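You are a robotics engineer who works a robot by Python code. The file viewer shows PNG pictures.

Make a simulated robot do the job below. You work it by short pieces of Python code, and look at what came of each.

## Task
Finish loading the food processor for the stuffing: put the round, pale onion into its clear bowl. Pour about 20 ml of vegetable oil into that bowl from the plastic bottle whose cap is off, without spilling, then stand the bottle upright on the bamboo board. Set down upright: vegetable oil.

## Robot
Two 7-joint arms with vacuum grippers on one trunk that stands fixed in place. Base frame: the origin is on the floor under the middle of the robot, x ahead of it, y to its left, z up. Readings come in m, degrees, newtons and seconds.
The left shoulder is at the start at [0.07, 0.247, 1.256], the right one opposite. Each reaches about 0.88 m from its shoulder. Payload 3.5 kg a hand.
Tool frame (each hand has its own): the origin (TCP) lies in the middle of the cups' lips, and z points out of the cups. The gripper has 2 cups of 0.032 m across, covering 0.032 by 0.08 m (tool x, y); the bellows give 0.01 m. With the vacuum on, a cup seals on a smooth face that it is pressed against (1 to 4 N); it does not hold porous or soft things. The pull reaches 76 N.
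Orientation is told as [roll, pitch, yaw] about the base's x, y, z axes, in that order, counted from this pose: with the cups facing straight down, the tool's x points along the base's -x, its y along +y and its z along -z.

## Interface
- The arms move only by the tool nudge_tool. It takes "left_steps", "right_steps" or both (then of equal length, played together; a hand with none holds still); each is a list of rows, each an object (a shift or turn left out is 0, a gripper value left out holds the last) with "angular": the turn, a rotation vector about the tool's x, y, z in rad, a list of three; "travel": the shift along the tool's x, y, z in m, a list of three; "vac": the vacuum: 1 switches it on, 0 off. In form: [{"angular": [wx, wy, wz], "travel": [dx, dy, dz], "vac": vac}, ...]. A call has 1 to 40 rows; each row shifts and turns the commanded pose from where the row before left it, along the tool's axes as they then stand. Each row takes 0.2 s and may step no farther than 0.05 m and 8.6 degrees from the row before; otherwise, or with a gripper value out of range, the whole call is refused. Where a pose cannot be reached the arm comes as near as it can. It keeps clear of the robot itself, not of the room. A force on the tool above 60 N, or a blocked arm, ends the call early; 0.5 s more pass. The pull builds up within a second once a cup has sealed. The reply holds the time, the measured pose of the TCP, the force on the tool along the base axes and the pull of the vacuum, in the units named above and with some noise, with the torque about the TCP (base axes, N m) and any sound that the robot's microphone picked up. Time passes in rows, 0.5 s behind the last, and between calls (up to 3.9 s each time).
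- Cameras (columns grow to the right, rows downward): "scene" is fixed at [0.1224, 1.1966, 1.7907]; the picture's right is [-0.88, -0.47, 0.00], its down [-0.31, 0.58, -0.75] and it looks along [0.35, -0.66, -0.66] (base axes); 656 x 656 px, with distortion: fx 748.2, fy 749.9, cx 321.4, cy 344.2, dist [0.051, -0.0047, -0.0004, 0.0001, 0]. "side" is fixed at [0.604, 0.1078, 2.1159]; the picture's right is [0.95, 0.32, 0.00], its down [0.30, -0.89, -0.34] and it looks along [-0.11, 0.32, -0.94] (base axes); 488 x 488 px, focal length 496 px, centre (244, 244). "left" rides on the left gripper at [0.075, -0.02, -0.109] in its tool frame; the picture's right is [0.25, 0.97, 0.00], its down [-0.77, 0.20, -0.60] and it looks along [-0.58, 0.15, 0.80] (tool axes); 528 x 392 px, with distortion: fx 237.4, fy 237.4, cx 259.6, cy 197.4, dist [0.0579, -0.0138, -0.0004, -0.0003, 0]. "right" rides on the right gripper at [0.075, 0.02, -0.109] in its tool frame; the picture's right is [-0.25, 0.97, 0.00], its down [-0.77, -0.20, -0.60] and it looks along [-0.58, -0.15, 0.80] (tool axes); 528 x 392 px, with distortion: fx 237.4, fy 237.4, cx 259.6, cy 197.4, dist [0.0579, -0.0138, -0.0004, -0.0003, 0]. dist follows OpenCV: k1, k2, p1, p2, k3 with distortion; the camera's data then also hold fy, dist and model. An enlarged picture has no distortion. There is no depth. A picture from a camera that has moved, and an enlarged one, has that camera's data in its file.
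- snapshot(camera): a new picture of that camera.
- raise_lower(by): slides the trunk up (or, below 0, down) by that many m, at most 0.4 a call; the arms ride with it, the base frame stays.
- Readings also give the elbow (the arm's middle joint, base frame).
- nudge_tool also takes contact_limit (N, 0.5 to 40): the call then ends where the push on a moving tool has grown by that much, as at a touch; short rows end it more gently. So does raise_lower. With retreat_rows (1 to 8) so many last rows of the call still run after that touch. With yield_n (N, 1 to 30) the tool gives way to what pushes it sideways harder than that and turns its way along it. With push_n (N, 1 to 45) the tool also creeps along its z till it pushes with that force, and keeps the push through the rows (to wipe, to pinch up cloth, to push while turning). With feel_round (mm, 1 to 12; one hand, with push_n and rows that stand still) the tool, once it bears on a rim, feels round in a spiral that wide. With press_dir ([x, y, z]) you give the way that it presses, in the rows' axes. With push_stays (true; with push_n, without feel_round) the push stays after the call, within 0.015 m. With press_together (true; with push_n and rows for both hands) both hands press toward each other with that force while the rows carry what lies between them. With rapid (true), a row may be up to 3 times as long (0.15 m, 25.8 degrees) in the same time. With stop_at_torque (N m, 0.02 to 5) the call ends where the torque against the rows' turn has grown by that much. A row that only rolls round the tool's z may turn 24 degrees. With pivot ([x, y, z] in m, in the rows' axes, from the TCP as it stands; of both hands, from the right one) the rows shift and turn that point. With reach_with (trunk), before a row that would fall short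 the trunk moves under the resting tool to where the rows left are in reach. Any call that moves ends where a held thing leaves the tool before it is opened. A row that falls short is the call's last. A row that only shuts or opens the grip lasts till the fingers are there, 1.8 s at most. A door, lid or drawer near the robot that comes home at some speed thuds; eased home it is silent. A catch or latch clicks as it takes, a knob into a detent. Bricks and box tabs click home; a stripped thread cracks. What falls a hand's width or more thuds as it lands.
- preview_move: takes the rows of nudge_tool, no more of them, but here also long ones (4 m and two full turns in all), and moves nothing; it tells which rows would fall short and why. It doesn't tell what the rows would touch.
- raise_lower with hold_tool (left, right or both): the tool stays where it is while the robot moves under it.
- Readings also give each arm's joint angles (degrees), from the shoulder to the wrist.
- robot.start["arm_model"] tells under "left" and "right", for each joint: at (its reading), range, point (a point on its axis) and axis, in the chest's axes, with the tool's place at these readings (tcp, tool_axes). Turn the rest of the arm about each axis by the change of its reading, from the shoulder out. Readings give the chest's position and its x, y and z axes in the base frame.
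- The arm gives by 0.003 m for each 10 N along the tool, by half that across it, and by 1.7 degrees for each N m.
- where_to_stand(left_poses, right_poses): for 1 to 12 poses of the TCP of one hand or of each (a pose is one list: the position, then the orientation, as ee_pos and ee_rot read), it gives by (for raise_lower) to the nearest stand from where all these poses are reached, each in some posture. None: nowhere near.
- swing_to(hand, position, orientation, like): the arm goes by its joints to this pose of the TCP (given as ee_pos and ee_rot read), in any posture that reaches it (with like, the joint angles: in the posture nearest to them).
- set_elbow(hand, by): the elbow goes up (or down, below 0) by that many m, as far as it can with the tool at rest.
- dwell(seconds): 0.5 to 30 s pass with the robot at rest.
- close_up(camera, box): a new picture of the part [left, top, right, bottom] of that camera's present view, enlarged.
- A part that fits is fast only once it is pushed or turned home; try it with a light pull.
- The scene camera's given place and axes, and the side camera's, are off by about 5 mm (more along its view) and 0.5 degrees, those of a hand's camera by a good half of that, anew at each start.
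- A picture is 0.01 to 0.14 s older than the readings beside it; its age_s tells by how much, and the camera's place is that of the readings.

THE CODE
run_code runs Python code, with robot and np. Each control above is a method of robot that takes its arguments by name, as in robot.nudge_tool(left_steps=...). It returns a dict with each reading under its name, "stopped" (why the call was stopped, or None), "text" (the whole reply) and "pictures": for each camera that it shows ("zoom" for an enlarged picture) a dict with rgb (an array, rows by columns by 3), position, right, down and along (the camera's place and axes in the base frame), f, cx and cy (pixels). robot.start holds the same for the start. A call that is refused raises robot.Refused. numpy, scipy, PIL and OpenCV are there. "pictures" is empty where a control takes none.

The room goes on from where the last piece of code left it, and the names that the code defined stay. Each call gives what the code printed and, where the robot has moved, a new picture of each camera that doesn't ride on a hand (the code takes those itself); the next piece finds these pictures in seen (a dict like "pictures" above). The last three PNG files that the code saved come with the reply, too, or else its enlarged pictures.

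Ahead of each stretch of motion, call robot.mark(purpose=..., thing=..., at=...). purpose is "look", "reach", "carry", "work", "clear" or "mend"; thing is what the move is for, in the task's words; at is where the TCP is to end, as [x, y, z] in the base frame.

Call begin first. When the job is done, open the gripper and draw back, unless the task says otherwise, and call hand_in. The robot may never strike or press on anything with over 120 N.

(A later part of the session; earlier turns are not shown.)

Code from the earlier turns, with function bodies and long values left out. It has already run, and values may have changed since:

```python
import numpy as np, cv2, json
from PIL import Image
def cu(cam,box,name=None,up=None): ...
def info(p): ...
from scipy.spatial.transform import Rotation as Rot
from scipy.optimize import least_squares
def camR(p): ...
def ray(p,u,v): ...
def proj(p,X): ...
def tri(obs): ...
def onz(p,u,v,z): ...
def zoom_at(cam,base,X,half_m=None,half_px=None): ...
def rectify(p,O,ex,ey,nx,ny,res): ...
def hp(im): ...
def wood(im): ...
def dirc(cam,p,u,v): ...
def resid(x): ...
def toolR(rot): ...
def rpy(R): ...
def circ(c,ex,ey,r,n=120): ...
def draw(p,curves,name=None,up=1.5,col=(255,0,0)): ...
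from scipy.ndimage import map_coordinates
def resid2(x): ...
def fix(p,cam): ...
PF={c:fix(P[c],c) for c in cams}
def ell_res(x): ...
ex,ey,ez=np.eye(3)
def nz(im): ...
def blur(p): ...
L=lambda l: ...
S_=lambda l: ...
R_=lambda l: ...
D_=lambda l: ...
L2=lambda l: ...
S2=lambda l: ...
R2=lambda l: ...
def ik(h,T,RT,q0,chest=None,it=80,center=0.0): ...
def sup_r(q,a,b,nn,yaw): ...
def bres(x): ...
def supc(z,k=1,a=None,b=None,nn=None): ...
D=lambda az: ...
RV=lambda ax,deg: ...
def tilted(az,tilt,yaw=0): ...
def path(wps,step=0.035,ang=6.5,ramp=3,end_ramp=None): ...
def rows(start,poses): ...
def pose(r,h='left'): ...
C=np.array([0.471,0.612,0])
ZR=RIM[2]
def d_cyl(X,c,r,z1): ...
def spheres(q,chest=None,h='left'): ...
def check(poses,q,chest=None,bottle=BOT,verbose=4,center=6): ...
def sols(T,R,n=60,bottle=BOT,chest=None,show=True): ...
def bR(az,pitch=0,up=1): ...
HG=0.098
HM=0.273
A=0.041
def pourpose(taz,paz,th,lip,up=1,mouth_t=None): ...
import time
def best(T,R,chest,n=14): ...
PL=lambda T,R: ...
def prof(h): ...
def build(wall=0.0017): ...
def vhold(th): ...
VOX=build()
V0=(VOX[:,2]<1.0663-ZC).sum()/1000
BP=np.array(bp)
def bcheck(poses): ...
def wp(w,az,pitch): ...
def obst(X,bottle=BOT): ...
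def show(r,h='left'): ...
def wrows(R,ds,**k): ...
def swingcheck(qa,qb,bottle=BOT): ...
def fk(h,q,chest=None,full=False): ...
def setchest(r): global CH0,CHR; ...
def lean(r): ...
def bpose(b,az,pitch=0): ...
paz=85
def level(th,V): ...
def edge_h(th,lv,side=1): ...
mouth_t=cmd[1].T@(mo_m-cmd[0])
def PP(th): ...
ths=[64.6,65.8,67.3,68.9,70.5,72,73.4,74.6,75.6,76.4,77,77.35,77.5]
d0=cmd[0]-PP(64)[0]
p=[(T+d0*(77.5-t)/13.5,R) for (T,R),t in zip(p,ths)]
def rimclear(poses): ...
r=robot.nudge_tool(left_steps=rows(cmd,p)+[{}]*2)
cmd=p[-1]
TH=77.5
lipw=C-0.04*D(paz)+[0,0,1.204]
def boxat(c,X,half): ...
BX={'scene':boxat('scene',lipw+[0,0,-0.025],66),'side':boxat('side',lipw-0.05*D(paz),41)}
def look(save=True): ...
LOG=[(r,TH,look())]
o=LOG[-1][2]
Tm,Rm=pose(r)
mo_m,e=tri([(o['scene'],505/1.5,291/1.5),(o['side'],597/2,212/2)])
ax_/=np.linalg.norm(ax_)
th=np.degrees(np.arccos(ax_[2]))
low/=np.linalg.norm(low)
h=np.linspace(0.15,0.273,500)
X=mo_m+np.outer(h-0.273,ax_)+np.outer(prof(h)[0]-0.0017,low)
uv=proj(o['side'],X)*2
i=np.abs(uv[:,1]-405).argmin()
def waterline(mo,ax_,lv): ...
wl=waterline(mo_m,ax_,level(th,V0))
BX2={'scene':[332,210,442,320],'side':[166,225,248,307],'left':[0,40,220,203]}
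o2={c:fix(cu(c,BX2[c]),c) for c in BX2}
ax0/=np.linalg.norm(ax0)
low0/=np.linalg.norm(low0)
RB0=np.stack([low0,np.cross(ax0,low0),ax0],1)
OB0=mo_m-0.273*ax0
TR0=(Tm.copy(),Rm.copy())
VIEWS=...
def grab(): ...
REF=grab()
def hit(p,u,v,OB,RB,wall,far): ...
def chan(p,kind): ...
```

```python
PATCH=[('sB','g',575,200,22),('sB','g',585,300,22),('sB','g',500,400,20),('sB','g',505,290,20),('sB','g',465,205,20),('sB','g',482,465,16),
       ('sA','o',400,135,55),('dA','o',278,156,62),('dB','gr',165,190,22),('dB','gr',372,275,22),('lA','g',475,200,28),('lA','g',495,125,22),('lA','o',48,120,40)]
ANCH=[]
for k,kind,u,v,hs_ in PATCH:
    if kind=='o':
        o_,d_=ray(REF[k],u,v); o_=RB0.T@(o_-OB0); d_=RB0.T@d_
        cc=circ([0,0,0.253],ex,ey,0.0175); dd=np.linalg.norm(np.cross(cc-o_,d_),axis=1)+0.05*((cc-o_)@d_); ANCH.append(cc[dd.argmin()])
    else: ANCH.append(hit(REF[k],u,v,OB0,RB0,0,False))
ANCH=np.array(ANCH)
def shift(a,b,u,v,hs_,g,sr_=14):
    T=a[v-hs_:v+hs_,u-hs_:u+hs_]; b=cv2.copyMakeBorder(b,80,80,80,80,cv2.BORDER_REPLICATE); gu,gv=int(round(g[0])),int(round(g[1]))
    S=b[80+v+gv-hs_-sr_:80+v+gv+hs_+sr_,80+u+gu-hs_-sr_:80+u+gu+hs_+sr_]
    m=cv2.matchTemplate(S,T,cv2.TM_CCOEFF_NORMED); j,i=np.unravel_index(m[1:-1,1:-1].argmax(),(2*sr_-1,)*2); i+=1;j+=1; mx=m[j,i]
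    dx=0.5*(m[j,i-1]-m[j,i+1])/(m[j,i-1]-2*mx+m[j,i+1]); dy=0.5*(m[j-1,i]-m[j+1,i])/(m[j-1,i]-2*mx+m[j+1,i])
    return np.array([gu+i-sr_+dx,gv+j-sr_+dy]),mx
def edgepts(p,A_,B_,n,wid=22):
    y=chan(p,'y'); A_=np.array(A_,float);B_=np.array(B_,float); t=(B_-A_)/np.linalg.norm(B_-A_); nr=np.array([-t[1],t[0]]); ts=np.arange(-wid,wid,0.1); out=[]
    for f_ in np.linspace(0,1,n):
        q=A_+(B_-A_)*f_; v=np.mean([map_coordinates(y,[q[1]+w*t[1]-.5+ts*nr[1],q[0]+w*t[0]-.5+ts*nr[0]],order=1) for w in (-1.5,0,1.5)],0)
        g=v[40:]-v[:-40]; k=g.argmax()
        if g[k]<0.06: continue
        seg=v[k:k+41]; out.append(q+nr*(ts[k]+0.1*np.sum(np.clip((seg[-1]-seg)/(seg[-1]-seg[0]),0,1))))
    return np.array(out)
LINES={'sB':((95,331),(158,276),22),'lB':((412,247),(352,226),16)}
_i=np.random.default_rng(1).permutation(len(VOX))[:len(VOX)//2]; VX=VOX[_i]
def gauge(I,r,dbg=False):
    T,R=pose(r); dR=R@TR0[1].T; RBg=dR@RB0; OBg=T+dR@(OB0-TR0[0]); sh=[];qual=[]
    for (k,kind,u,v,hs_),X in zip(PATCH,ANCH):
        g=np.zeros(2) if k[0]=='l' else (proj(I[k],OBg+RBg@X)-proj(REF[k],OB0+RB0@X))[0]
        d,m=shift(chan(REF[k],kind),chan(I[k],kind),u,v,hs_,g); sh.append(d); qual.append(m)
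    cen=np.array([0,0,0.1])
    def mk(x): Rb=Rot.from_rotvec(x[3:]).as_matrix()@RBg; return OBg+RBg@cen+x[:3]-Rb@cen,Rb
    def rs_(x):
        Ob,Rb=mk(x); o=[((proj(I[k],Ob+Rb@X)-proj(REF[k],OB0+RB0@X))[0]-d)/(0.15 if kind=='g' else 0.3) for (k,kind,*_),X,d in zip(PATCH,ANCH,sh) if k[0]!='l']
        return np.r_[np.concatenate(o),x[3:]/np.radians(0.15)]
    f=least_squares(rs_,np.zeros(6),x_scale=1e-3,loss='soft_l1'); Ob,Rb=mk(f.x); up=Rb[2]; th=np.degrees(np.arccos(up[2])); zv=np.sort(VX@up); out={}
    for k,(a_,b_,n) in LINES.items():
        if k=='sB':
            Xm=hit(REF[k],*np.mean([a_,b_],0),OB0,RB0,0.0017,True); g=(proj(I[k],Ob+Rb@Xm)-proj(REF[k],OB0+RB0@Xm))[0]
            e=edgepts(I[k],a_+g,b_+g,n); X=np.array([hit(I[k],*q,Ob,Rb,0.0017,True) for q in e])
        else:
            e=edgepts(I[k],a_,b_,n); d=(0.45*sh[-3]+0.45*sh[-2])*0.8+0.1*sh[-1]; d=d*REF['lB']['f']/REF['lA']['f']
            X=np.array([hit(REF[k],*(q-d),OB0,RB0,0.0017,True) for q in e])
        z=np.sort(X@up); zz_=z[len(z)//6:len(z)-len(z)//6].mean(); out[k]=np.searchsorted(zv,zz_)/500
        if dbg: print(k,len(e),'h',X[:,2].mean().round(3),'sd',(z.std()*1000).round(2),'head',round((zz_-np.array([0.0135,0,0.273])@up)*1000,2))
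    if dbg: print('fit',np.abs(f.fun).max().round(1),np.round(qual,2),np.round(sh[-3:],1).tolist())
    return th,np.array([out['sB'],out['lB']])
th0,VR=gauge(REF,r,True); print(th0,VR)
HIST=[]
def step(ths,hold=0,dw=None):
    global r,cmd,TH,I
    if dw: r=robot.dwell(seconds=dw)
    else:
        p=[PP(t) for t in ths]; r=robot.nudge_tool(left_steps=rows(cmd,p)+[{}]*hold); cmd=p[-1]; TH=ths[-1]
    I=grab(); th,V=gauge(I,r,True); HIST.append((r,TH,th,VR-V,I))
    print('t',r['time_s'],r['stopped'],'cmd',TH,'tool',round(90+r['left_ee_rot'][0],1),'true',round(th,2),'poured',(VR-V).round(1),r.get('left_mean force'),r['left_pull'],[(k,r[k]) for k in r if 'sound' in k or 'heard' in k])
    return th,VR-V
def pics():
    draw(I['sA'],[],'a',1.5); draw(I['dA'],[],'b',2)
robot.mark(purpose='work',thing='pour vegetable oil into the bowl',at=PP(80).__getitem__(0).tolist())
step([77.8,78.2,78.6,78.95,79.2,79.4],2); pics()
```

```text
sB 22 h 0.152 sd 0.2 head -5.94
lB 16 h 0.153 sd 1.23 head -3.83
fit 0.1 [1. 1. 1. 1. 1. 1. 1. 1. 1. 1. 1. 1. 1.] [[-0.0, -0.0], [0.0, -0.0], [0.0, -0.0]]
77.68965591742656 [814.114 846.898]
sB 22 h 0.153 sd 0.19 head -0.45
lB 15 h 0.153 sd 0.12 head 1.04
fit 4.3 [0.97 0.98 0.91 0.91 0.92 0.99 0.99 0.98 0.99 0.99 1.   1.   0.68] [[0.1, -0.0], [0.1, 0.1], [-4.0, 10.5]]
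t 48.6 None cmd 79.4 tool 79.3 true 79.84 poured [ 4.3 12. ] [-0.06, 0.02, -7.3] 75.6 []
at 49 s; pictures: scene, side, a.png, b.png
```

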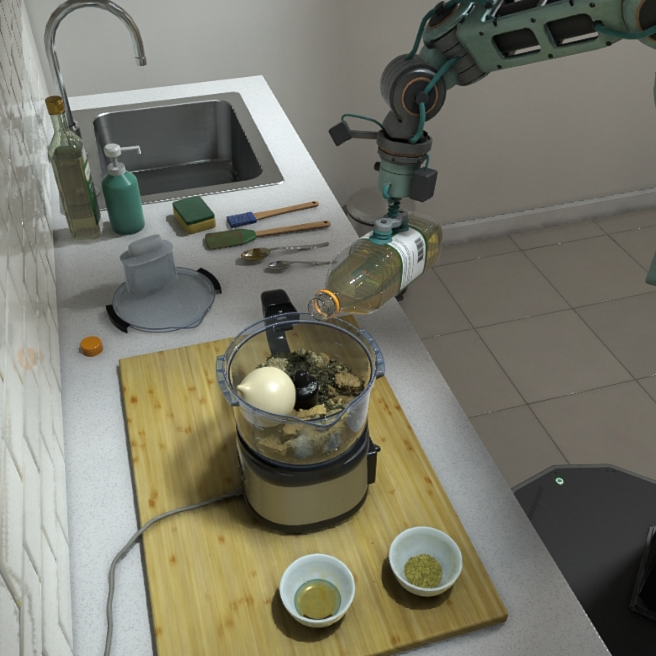

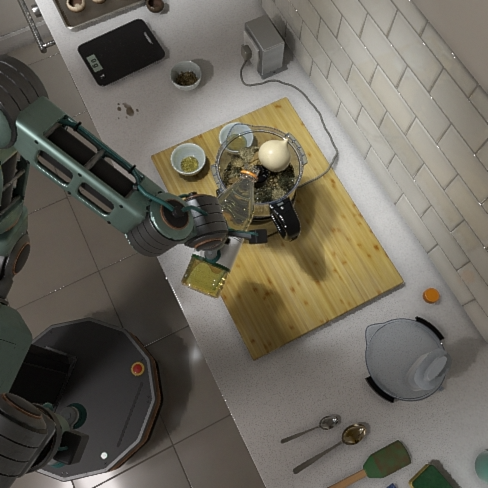

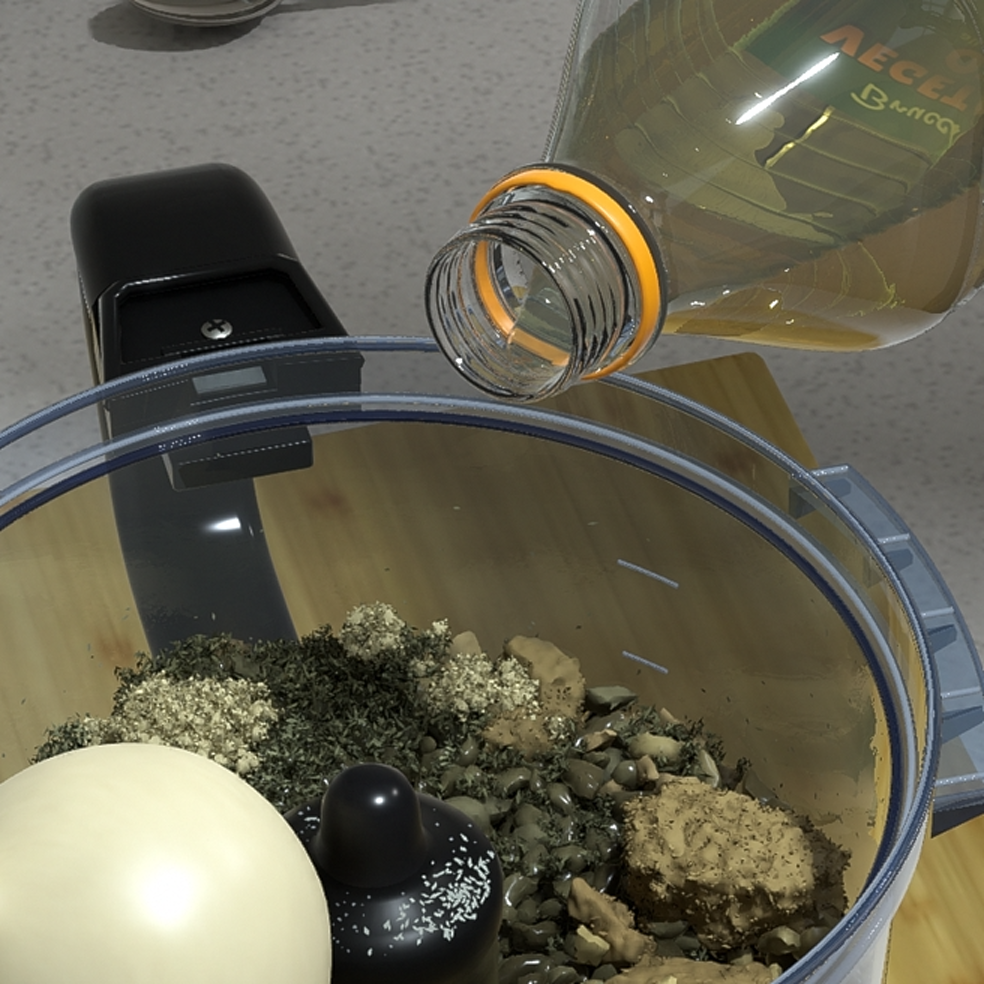

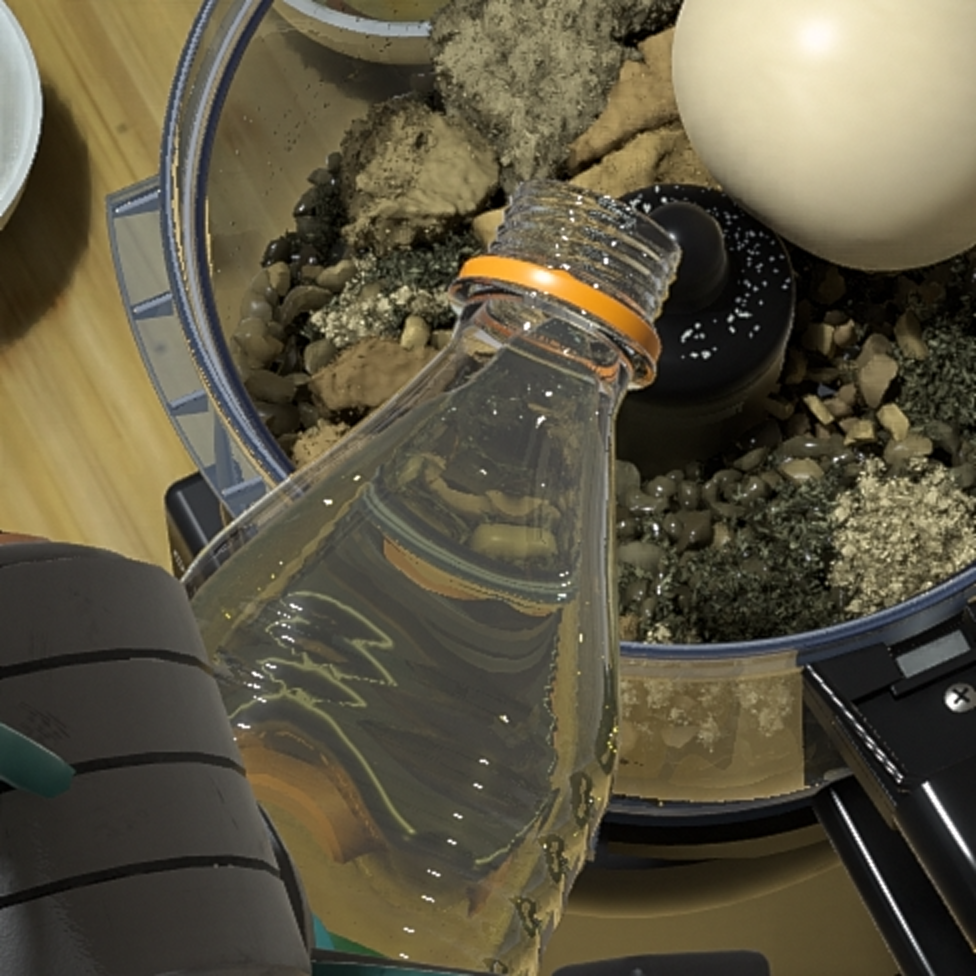

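```python
def gauge(I,r,dbg=False):
    global LAST
    T,R=pose(r); dR=R@TR0[1].T; RBg=dR@RB0; OBg=T+dR@(OB0-TR0[0]); sh=[];qual=[]
    for (k,kind,u,v,hs_),X in zip(PATCH,ANCH):
        g=np.zeros(2) if k[0]=='l' else (proj(I[k],OBg+RBg@X)-proj(REF[k],OB0+RB0@X))[0]
        d,m=shift(chan(REF[k],kind),chan(I[k],kind),u,v,hs_,g); sh.append(d); qual.append(m)
    cen=np.array([0,0,0.1])
    def mk(x): Rb=Rot.from_rotvec(x[3:]).as_matrix()@RBg; return OBg+RBg@cen+x[:3]-Rb@cen,Rb
    def rs_(x):
        Ob,Rb=mk(x); o=[((proj(I[k],Ob+Rb@X)-proj(REF[k],OB0+RB0@X))[0]-d)/(0.15 if kind=='g' else 0.5) for (k,kind,*_),X,d in zip(PATCH,ANCH,sh) if k[0]!='l']
        return np.r_[np.concatenate(o),x[3:]/np.radians(0.1)]
    f=least_squares(rs_,np.zeros(6),x_scale=1e-3,loss='soft_l1'); Ob,Rb=mk(f.x); up=Rb[2]; th=np.degrees(np.arccos(up[2])); zv=np.sort(VX@up); out={}; E={}
    for k,(a_,b_,n) in LINES.items():
        if k=='sB':
            Xm=hit(REF[k],*np.mean([a_,b_],0),OB0,RB0,0.0017,True); g=(proj(I[k],Ob+Rb@Xm)-proj(REF[k],OB0+RB0@Xm))[0]
            e=edgepts(I[k],a_+g,b_+g,n); X=np.array([hit(I[k],*q,Ob,Rb,0.0017,True) for q in e])
        else:
            e=edgepts(I[k],a_,b_,n); d=0.5*(sh[-1]+sh[-2])*REF['lB']['f']/REF['lA']['f']
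            X=np.array([hit(REF[k],*(q-d),OB0,RB0,0.0017,True) for q in e])
        z=X@up; m=np.abs(z-np.median(z))<0.0006; zz_=z[m].mean(); out[k]=np.searchsorted(zv,zz_)/500; E[k]=e
        if dbg: print('  ',k,m.sum(),'sd',(z[m].std()*1000).round(2),'head',round((zz_-np.array([0.0135,0,0.273])@up)*1000,2),end=';')
    if dbg: print(' fit',np.abs(f.fun).max().round(1),round(min(qual),2),'roll',np.degrees(up[1]).round(2),np.round(sh[-2:],1).tolist())
    LAST=(Ob,Rb,E)
    return th,np.array([out['sB'],out['lB']])
PATCH=PATCH[:-1]; ANCH=ANCH[:-1]
r77=LOG[0][0]; I77=REF
print(gauge(I77,r77,True)); print(gauge(I,r,True))
Ob,Rb,E=LAST
PATCH=[(k,kind,*((np.round(proj(I[k],Ob+Rb@X)-proj(REF[k],OB0+RB0@X))[0].astype(int)+[u,v]).tolist() if k[0]!='l' else [u,v]),h_) for (k,kind,u,v,h_),X in zip(PATCH,ANCH)]
REF=I; OB0,RB0=Ob,Rb; TR0=pose(r)
LINES={k:(tuple(E[k][0]),tuple(E[k][-1]),LINES[k][2]) for k in E}; print(LINES)
th0,VR=gauge(REF,r,True); print(th0,VR); E=LAST[2]
print(gauge(I77,r77,True))
ims=[]
for k,sl_ in (('sB',(slice(200,393),slice(40,240))),('lB',(slice(150,343),slice(260,460)))):
    im=cv2.resize(REF[k]['rgb'],None,fx=3,fy=3,interpolation=cv2.INTER_CUBIC)
    for q in E[k]: cv2.circle(im,(int(q[0]*3),int(q[1]*3)),1,(255,0,0),-1)
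    ims.append(im[sl_[0].start*3:sl_[0].stop*3,sl_[1].start*3:sl_[1].stop*3])
Image.fromarray(np.hstack(ims)).save('a.png')
```

```text
sB 22 sd 0.2 head -5.96;   lB 13 sd 0.1 head -3.57; fit 0.1 1.0 roll 0.0 [[-0.0, -0.0], [0.0, -0.0]]
(np.float64(77.68947171946951), array([813.77 , 850.738]))
   sB 22 sd 0.18 head -0.53;   lB 15 sd 0.11 head 1.63; fit 2.6 0.91 roll 0.23 [[0.1, -0.0], [0.1, 0.1]]
(np.float64(79.81534577917066), array([809.712, 846.01 ]))
{'sB': ((np.float64(94.28293309626262), np.float64(330.98259354210427)), (np.float64(155.50378139393172), np.float64(273.9446561376161)), 22), 'lB': ((np.float64(406.41308266313376), np.float64(250.1340495339035)), (np.float64(349.58673320424265), np.float64(232.89504798787812)), 16)}
   sB 22 sd 0.18 head -0.53;   lB 16 sd 0.14 head 0.33; fit 0.1 1.0 roll 0.24 [[-0.0, -0.0], [0.0, -0.0]]
79.8135723547331 [809.75  824.274]
   sB 22 sd 0.2 head -5.97;   lB 14 sd 0.1 head -4.81; fit 2.8 0.91 roll 0.0 [[-0.1, -0.0], [-0.1, -0.1]]
(np.float64(77.6851822309395), array([813.82 , 831.816]))
at 49 s; pictures: a.png
```

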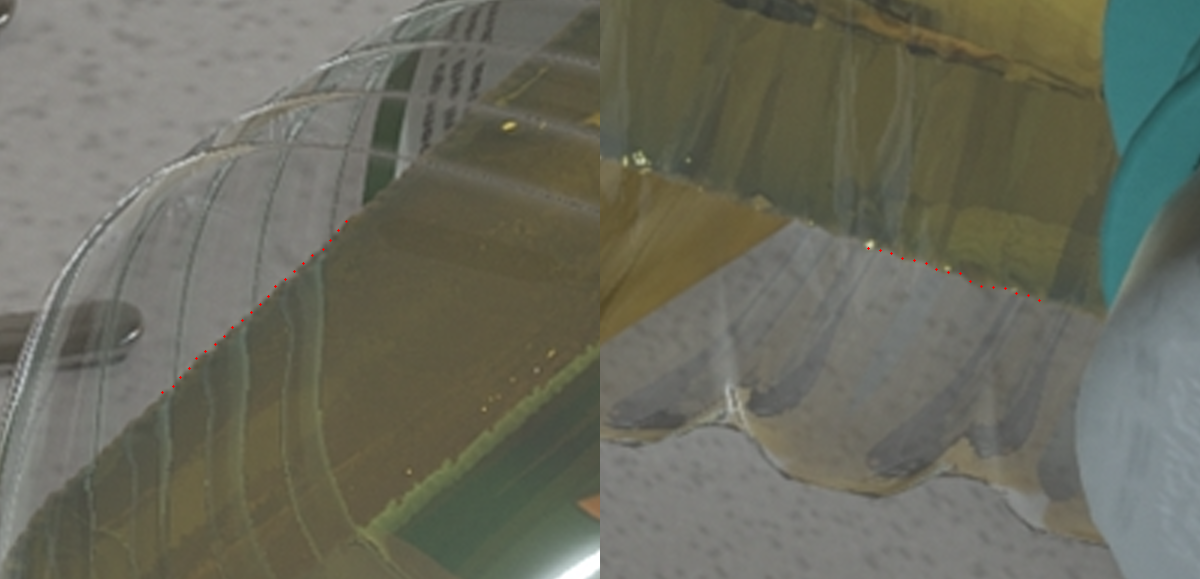

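```python
robot.mark(purpose='work',thing='pour vegetable oil into the bowl',at=PP(80.1)[0].tolist())
n0=len(HIST)
th,V=step([79.6,79.85,80.1],0)
if V.mean()<12: th,V=step(None,dw=0.8)
if V.mean()>17: th,V=step([79.7,79.4],2)
def strip(n0):
    Image.fromarray(np.hstack([h[4]['sA']['rgb'][80:640,240:480] for h in HIST[n0:][-5:]])).resize((int(240*1.6*len(HIST[n0:][-5:])),int(560*1.6)),Image.BICUBIC).save('c.png')
pics(); strip(n0)
```

```text
sB 22 sd 0.15 head 1.79;   lB 14 sd 0.1 head 2.37; fit 2.0 0.98 roll 0.1 [[0.1, 0.0], [0.1, 0.1]]
t 49.8 None cmd 80.1 tool 79.8 true 80.36 poured [-15.  -10.3] None 75.4 []
   sB 19 sd 0.27 head 1.63;   lB 13 sd 0.1 head 2.45; fit 4.3 0.97 roll 0.07 [[0.2, 0.1], [0.3, 0.2]]
t 51.0 None cmd 80.1 tool 79.8 true 80.42 poured [-9.5 -9. ] [0.06, -0.42, -7.33] 76.0 []
at 51 s; pictures: scene, side, a.png, b.png, c.png
```

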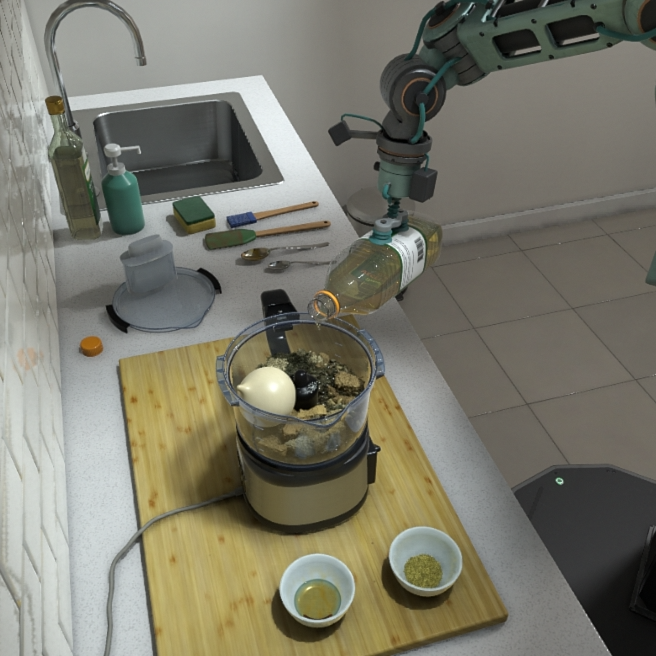

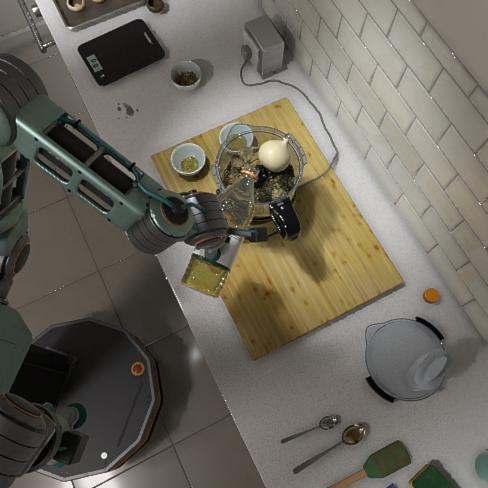

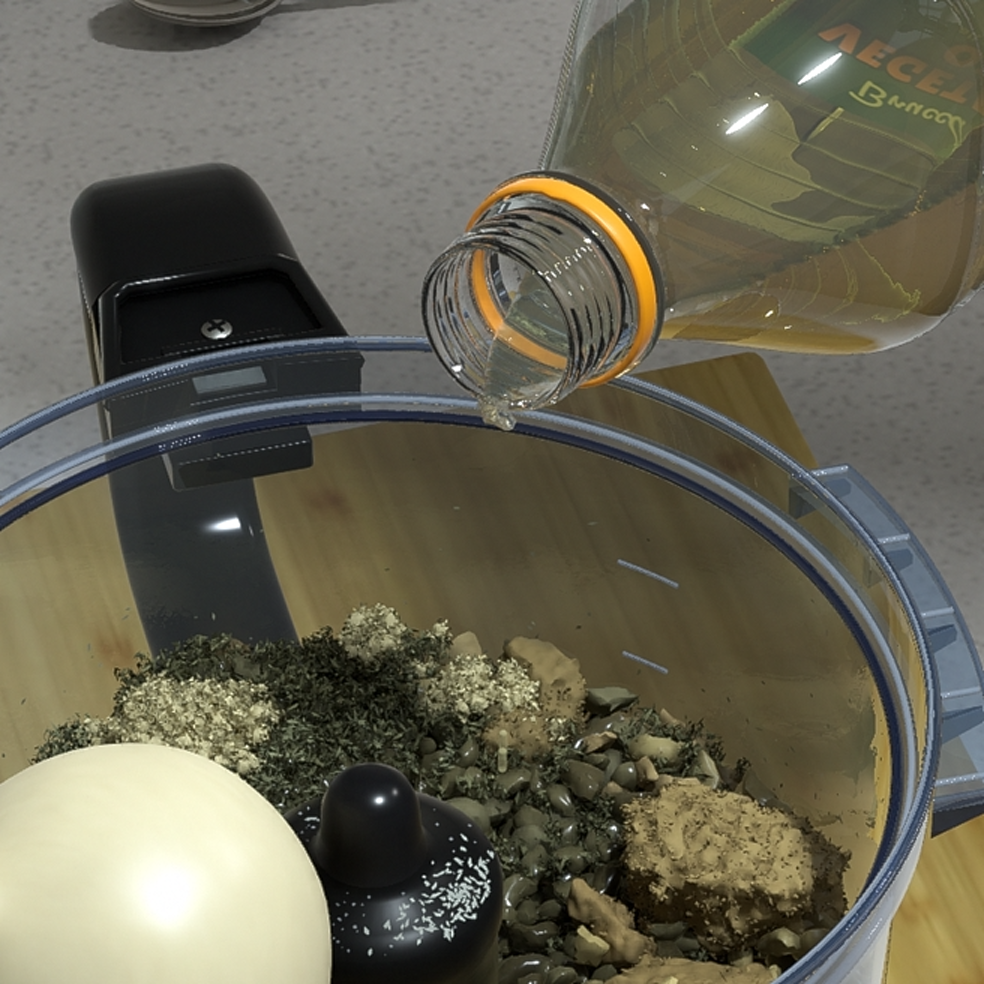

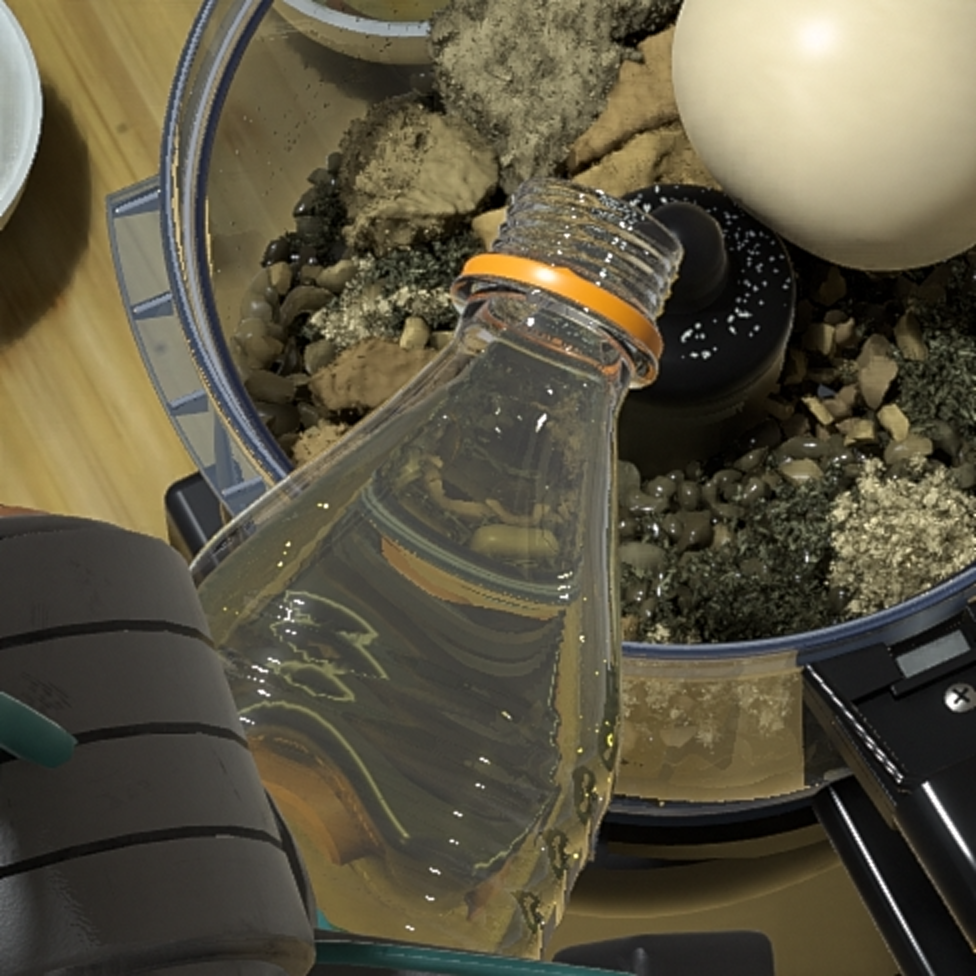

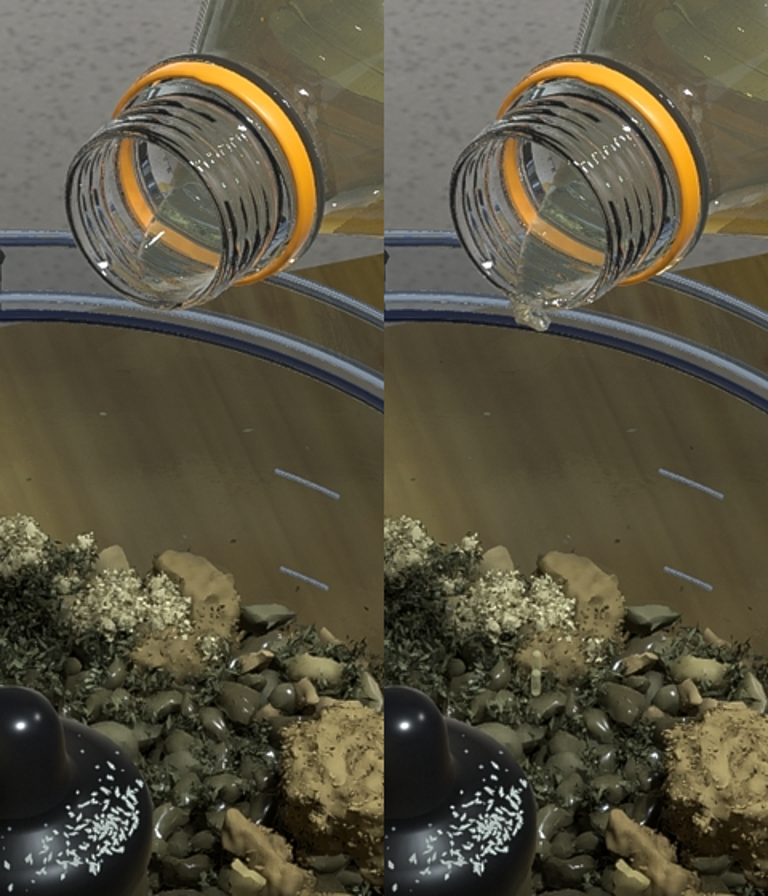

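```python
SEG={'lA':[((397,333),(362,323),8),((305,303),(255,272),12),((255,272),(205,238),12),((205,238),(160,202),12),((160,202),(125,158),12)],
     'sB':[((95,331),(156,274),20),((48,385),(90,335),14),((28,430),(46,390),10),((185,246),(212,220),8),((212,220),(240,195),8)]}
def profile(I,r):
    th,V=gauge(I,r); Ob,Rb,_=LAST; up=Rb[2]; o=[]
    for k in SEG:
        for a_,b_,n in SEG[k]:
            e=edgepts(I[k],a_,b_,n,wid=14)
            X=np.array([hit(I[k],*q,Ob,Rb,0.0017,True) if k=='sB' else hit(REF[k],*q,OB0,RB0,0.0017,True) for q in e])
            z=X@up-np.sort(VX@up)[int(820*500)]; o.append((np.median(X[:,2]),np.median(z)*1000))
    return th,V,np.array(o)
frames=[(r77,I77)]+[(h[0],h[4]) for h in HIST]
Inow=grab(); frames.append((r,Inow))
for rr,II in frames:
    th,V,o=profile(II,rr); print(round(th,2),V.round(0),o[:,1].round(2),[II[k]['age_s'] for k in ('sB','dA','lA')])
print(o[:,0].round(3))
Image.fromarray(np.vstack([np.hstack([f[1]['dB']['rgb'][150:470,60:420] for f in frames[:3]]),np.hstack([f[1]['dB']['rgb'][150:470,60:420] for f in frames[-3:]])])).save('a.png')
Image.fromarray(np.vstack([np.hstack([f[1]['lA']['rgb'] for f in frames[:2]]),np.hstack([f[1]['lA']['rgb'] for f in frames[2:4]])])).save('b.png')
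draw(Inow['sA'],[],'c',1.5);
```

```text
77.69 [814. 832.] [ 0.63  1.68  2.31  1.49  0.59 -0.39 -0.65 -5.09  0.56  0.93] [0.1, 0.095, 0.03]
79.81 [810. 824.] [ 0.25  1.2   1.87  1.78 -2.7  -0.61 -0.78 -9.62 -0.3   0.37] [0.037, 0.081, 0.039]
80.36 [825. 835.] [  0.76   1.67   2.26   0.71  -3.96   0.32   0.12 -10.06   0.85   1.19] [0.087, 0.075, 0.043]
80.42 [819. 833.] [ 0.69  1.58  1.93 -0.72 -4.25 -0.01 -0.01 -9.59  0.88  0.99] [0.045, 0.033, 0.024]
80.56 [816. 833.] [ 0.53  1.24  1.67 -1.09 -4.51 -0.18  0.   -8.23  0.74  0.8 ] [0.093, 0.06, 0.029]
[0.154 0.191 0.206 0.222 0.236 0.154 0.178 0.187 0.122 0.112]
at 56 s; pictures: a.png, b.png, c.png
```

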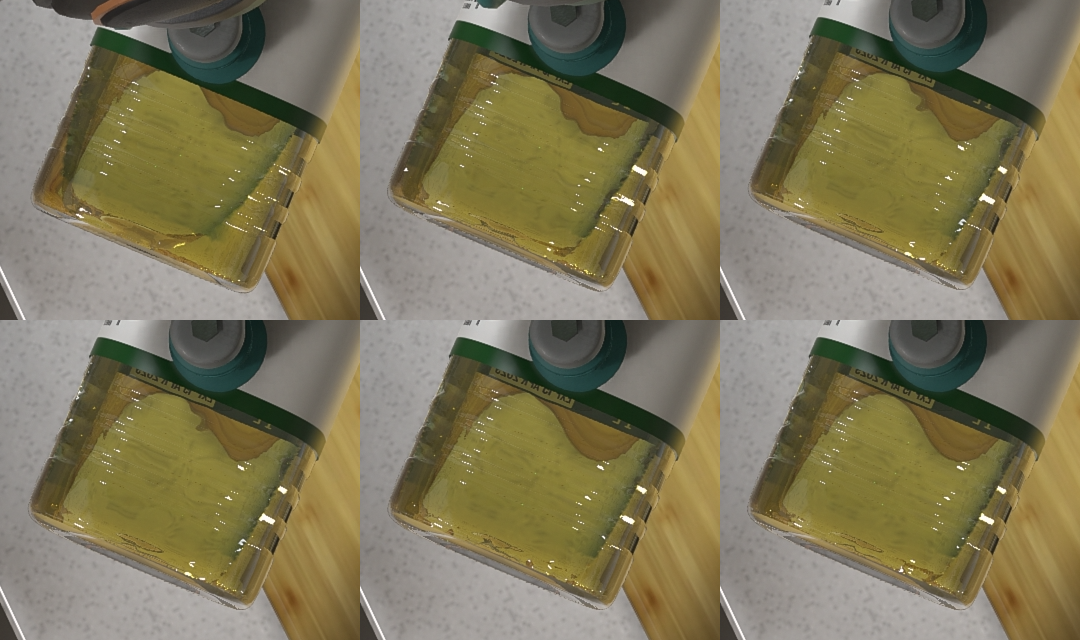

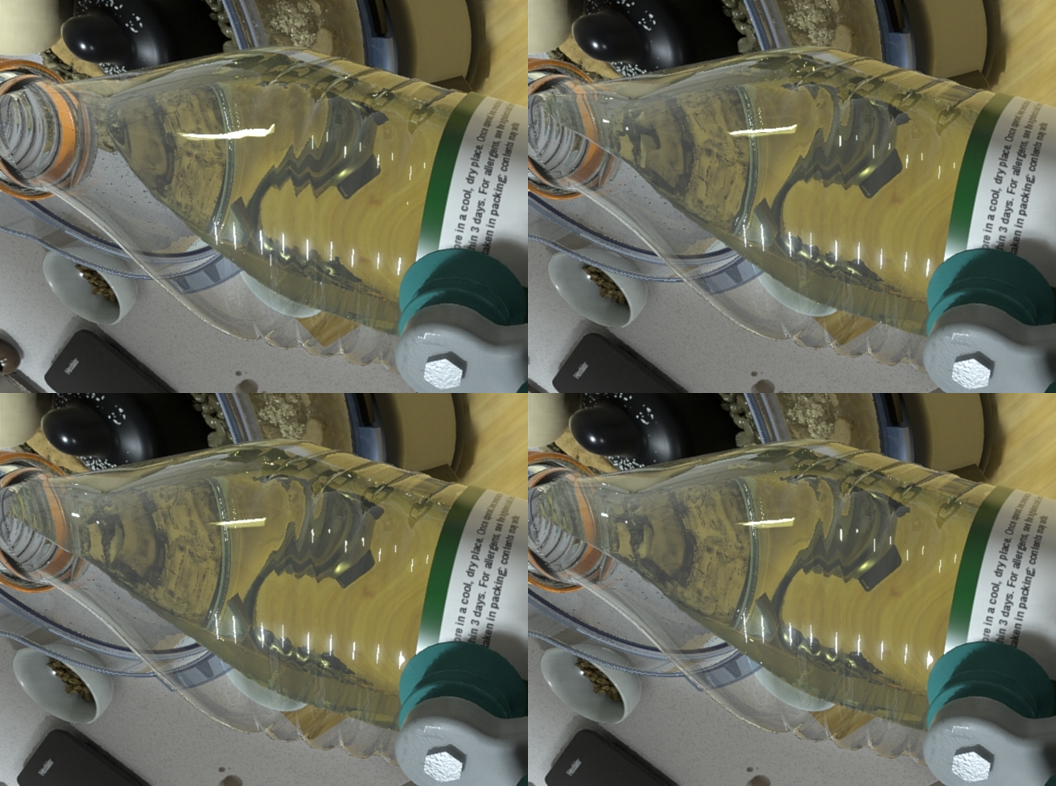

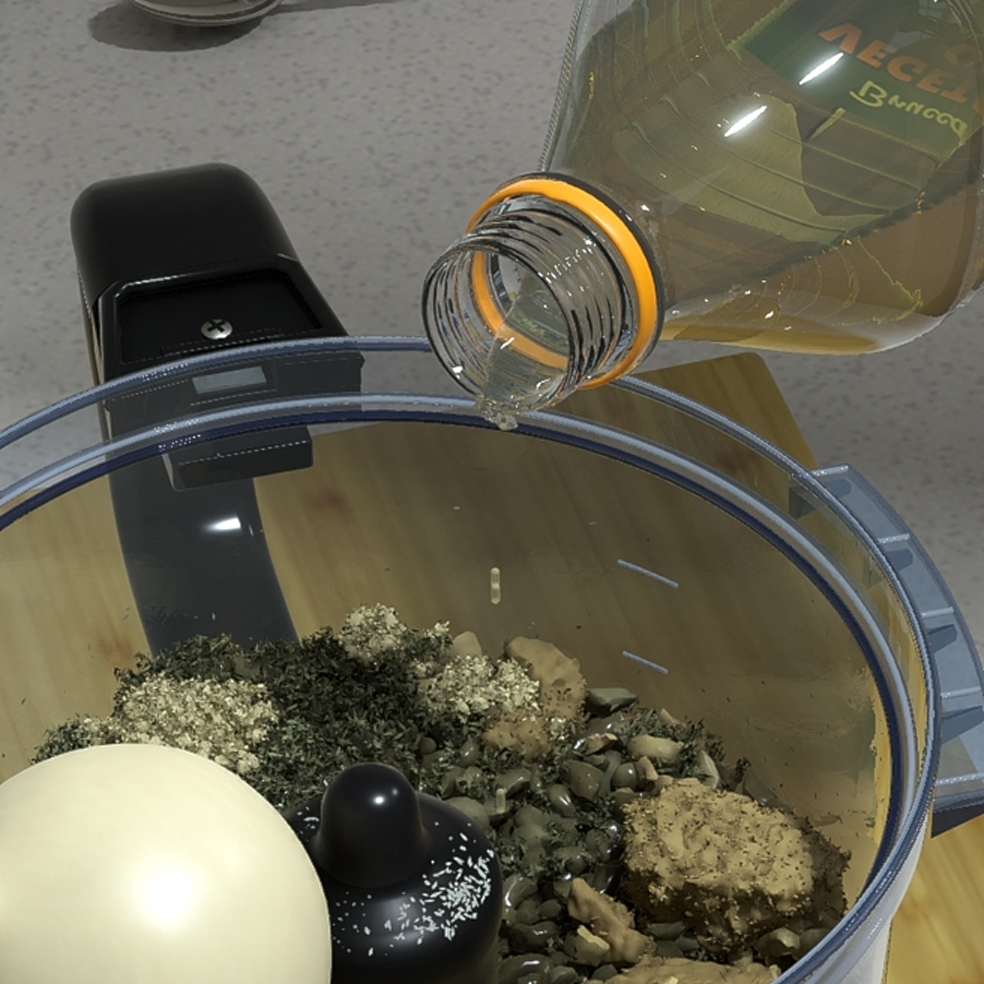

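```python
VR=np.array([817.3,831.8]); n0=len(HIST)
robot.mark(purpose='work',thing='pour vegetable oil into the bowl',at=PP(80.7)[0].tolist())
Fc=lambda t:17*(2.6-1/(1/2.6+0.0202*np.asarray(t)))
try:
    th,V=step([80.4,80.7],0); tS=r['time_s']-0.5; ts_=[];vs_=[]
    for k in range(18):
        ts_.append(r['time_s']-tS); vs_.append(V.mean())
        Am=np.vstack([np.c_[np.ones(len(ts_)),Fc(ts_)]/4,[1/2.5,0],[0,1/0.8]]); bm=np.r_[np.array(vs_)/4,3.5/2.5,1/0.8]
        x=np.linalg.lstsq(Am,bm,rcond=None)[0]; est=x[0]+x[1]*Fc(ts_[-1]+0.9); print('      est at stop',round(est,1),x.round(2))
        if est>=18.5 or V.mean()>=23: break
        th,V=step(None,dw=0.5)
finally:
    p=[PP(t) for t in (80.1,79.6,79.3)]; r=robot.nudge_tool(left_steps=rows(cmd,p)+[{}]*2); cmd=p[-1]; TH=79.3
I=grab(); th,V=gauge(I,r,True); HIST.append((r,TH,th,VR-V,I)); print(r['time_s'],th,VR-V)
sel=HIST[n0:]; sel=[sel[i] for i in np.unique(np.linspace(0,len(sel)-1,6).round().astype(int))]
Image.fromarray(np.hstack([h[4]['sA']['rgb'][100:656,265:425] for h in sel])).resize((int(160*1.6*len(sel)),int(556*1.6)),Image.BICUBIC).save('c.png')
```

```text
sB 22 sd 0.13 head 3.82;   lB 14 sd 0.2 head 4.42; fit 3.7 0.93 roll 0.02 [[0.5, 0.1], [0.7, -0.1]]
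t 56.2 None cmd 80.7 tool 80.8 true 81.53 poured [11.6 15.6] None 75.8 []
      est at stop 9.8 [5.93 1.28]
   sB 22 sd 0.14 head 4.07;   lB 15 sd 0.12 head 4.48; fit 3.8 0.93 roll 0.12 [[0.6, -0.0], [0.8, 0.0]]
t 57.2 None cmd 80.7 tool 80.7 true 81.6 poured [10.4 17.7] [0.23, 0.0, -7.37] 75.6 []
      est at stop 14.3 [6.54 1.56]
   sB 22 sd 0.09 head 4.16;   lB 15 sd 0.08 head 4.5; fit 4.2 0.92 roll 0.07 [[0.6, -0.0], [0.9, 0.1]]
t 58.1 None cmd 80.7 tool 80.7 true 81.64 poured [10.8 19.1] [0.18, 0.0, -7.35] 75.5 []
      est at stop 17.1 [6.58 1.61]
   sB 22 sd 0.13 head 4.08;   lB 13 sd 0.14 head 4.4; fit 4.1 0.93 roll 0.08 [[0.7, -0.0], [1.0, 0.1]]
t 59.0 None cmd 80.7 tool 80.7 true 81.62 poured [11.6 20.5] [-0.05, -0.47, -7.24] 75.3 []
      est at stop 18.9 [6.58 1.54]
   sB 22 sd 0.17 head 0.63;   lB 16 sd 0.11 head 0.99; fit 3.6 0.97 roll 0.15 [[0.7, -0.0], [1.1, 0.2]]
60.6 80.45885663448722 [17.202 25.398]
at 61 s; pictures: scene, side, c.png
```

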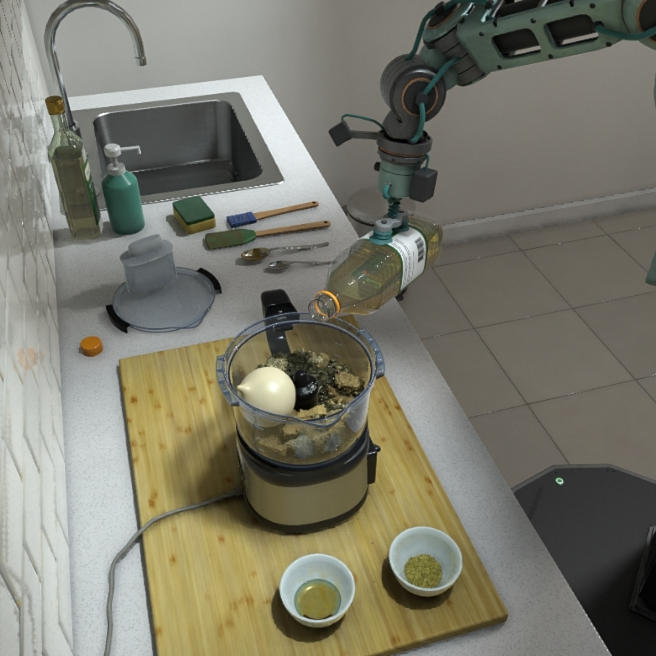

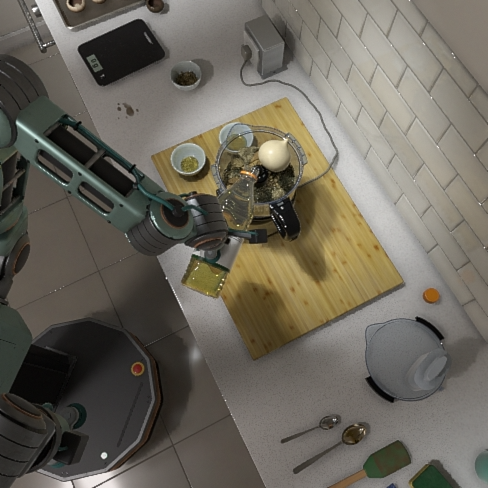

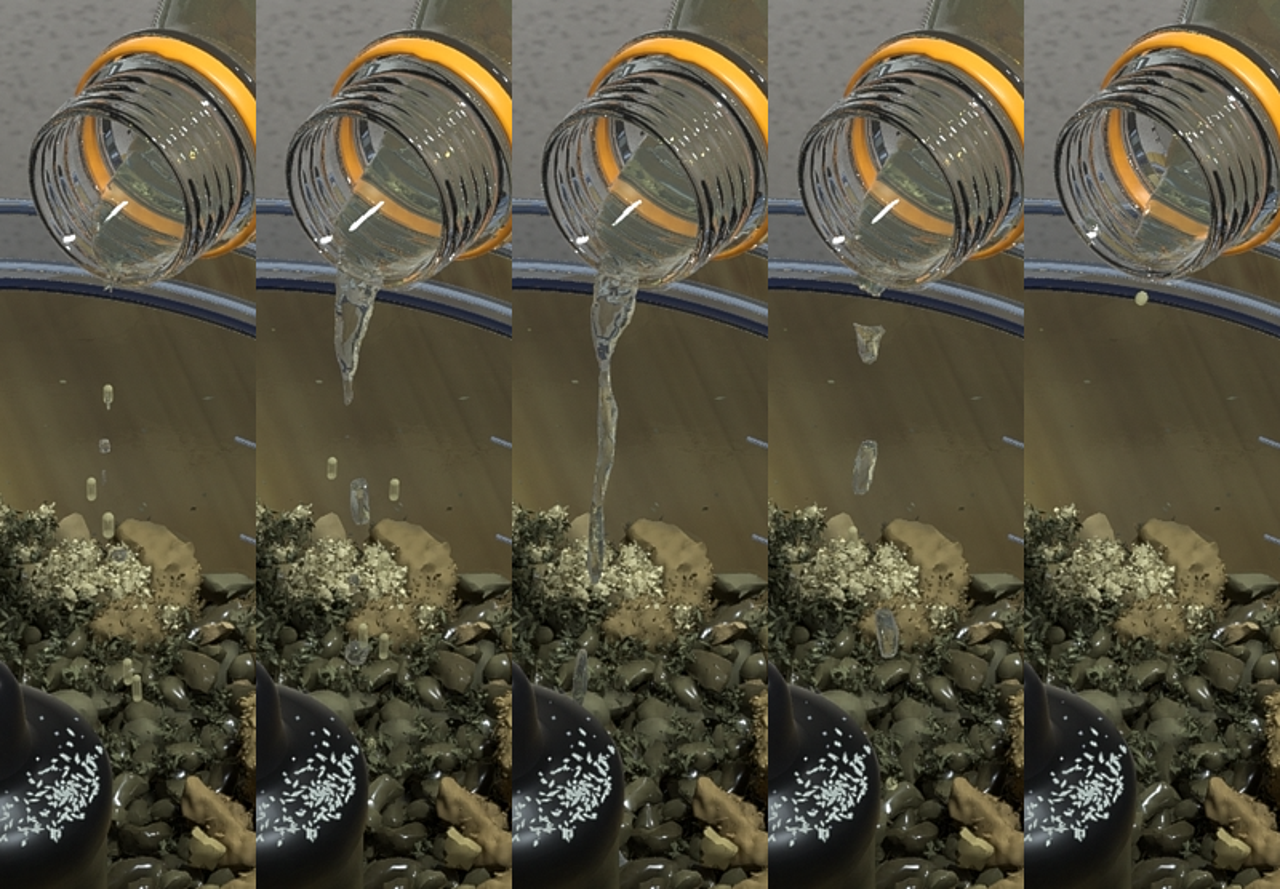

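```python
show(r)
fr2=[]
for i in range(3):
    II=grab(); fr2.append((r,II)); time.sleep(1)
frames=frames+[(h[0],h[4]) for h in HIST[n0:]]+fr2
SEG={'lA':[((397,333),(362,323),10),((305,303),(255,272),12),((255,274),(205,240),12)],
     'sB':[((95,331),(156,274),20),((48,385),(90,335),14),((185,246),(212,220),8),((212,220),(240,195),8)]}
for rr,II in frames:
    th,V,o=profile(II,rr); print(rr['time_s'],round(90+rr['left_ee_rot'][0],1),round(th,2),V.round(0),o[:,1].round(2),(LAST[0]+LAST[1]@[0,0,.1]).round(4))
print(o[:,0].round(3))
sel=[frames[i] for i in (1,2,3,4,5,8,9,12)]
Image.fromarray(np.vstack([np.hstack([f[1]['sB']['rgb'][160:640,0:480] for f in sel[j:j+4]]) for j in (0,4)])).save('a.png')
Image.fromarray(np.vstack([np.hstack([f[1]['lA']['rgb'][40:220,0:180] for f in sel[j:j+4]]) for j in (0,4)])).resize((1440,720),Image.BICUBIC).save('b.png')
draw(II['sA'],[],'c',1.5);
```

```text
t 60.6 stopped None | pos [0.4532, 0.3926, 1.2278] rot [-10.4, -0.1, 175.1] F [0.3, 0.5, -7.4] M [-0.09, 0.0, 0.02] pull 75.7 
  q [166.1, 22.5, 8.9, 112.5, 50.5, -43.2, 139.0] elbow [0.1833, 0.3769, 1.5717] chest [0.0003, 0.0009, 1.2565]
   left_mean force [0.15, -0.13, -7.62]
   right_mean force [-0.49, -0.22, 0.04]
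   left joints allow a turn about the tool's z of [330.0, -40.0]
46.4 77.2 77.69 [814. 832.] [ 0.61  1.68  2.33 -0.39 -0.65  0.56  0.93] [0.4524 0.4017 1.1847]
48.6 79.3 79.81 [810. 824.] [ 0.24  1.2   1.94 -0.61 -0.78 -0.3   0.37] [0.452  0.4018 1.1873]
49.8 79.8 80.36 [825. 835.] [-0.62  1.67  2.78  0.32  0.12  0.85  1.19] [0.4522 0.4025 1.1878]
51.0 79.8 80.42 [819. 833.] [ 0.68  1.58  2.12 -0.01 -0.01  0.88  0.99] [0.4521 0.4025 1.1879]
51.0 79.8 80.56 [816. 833.] [ 0.53  1.24  1.77 -0.18  0.    0.74  0.8 ] [0.4521 0.4024 1.188 ]
56.2 80.8 81.53 [806. 816.] [-0.46  0.08  1.06 -0.78 -1.06 -0.12 -0.08] [0.4516 0.4018 1.1895]
57.2 80.7 81.6 [807. 814.] [-0.73  0.1   0.89 -0.71 -0.97 -0.1   0.04] [0.4516 0.4015 1.1894]
58.1 80.7 81.64 [806. 813.] [-0.62  0.04  0.69 -0.76 -0.98 -0.12  0.02] [0.4516 0.4015 1.1894]
59.0 80.7 81.62 [806. 811.] [-0.83  0.01  0.65 -0.81 -0.91 -0.22 -0.28] [0.4516 0.4015 1.1894]
60.6 79.6 80.46 [800. 806.] [-0.96 -0.02  0.78 -1.16 -1.29 -0.69 -0.26] [0.4519 0.4012 1.1868]
60.6 79.6 80.45 [798. 807.] [-1.1  -0.42  0.2  -1.32 -1.47 -0.63 -0.45] [0.452  0.4012 1.1868]
60.6 79.6 80.45 [798. 807.] [-1.13 -0.4   0.17 -1.27 -1.46 -0.63 -0.32] [0.452  0.4012 1.1868]
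60.6 79.6 80.45 [798. 808.] [-1.2  -0.41  0.18 -1.32 -1.49 -0.62 -0.41] [0.452  0.4012 1.1868]
[0.154 0.19  0.206 0.152 0.177 0.12  0.109]
at 64 s; pictures: a.png, b.png, c.png
```

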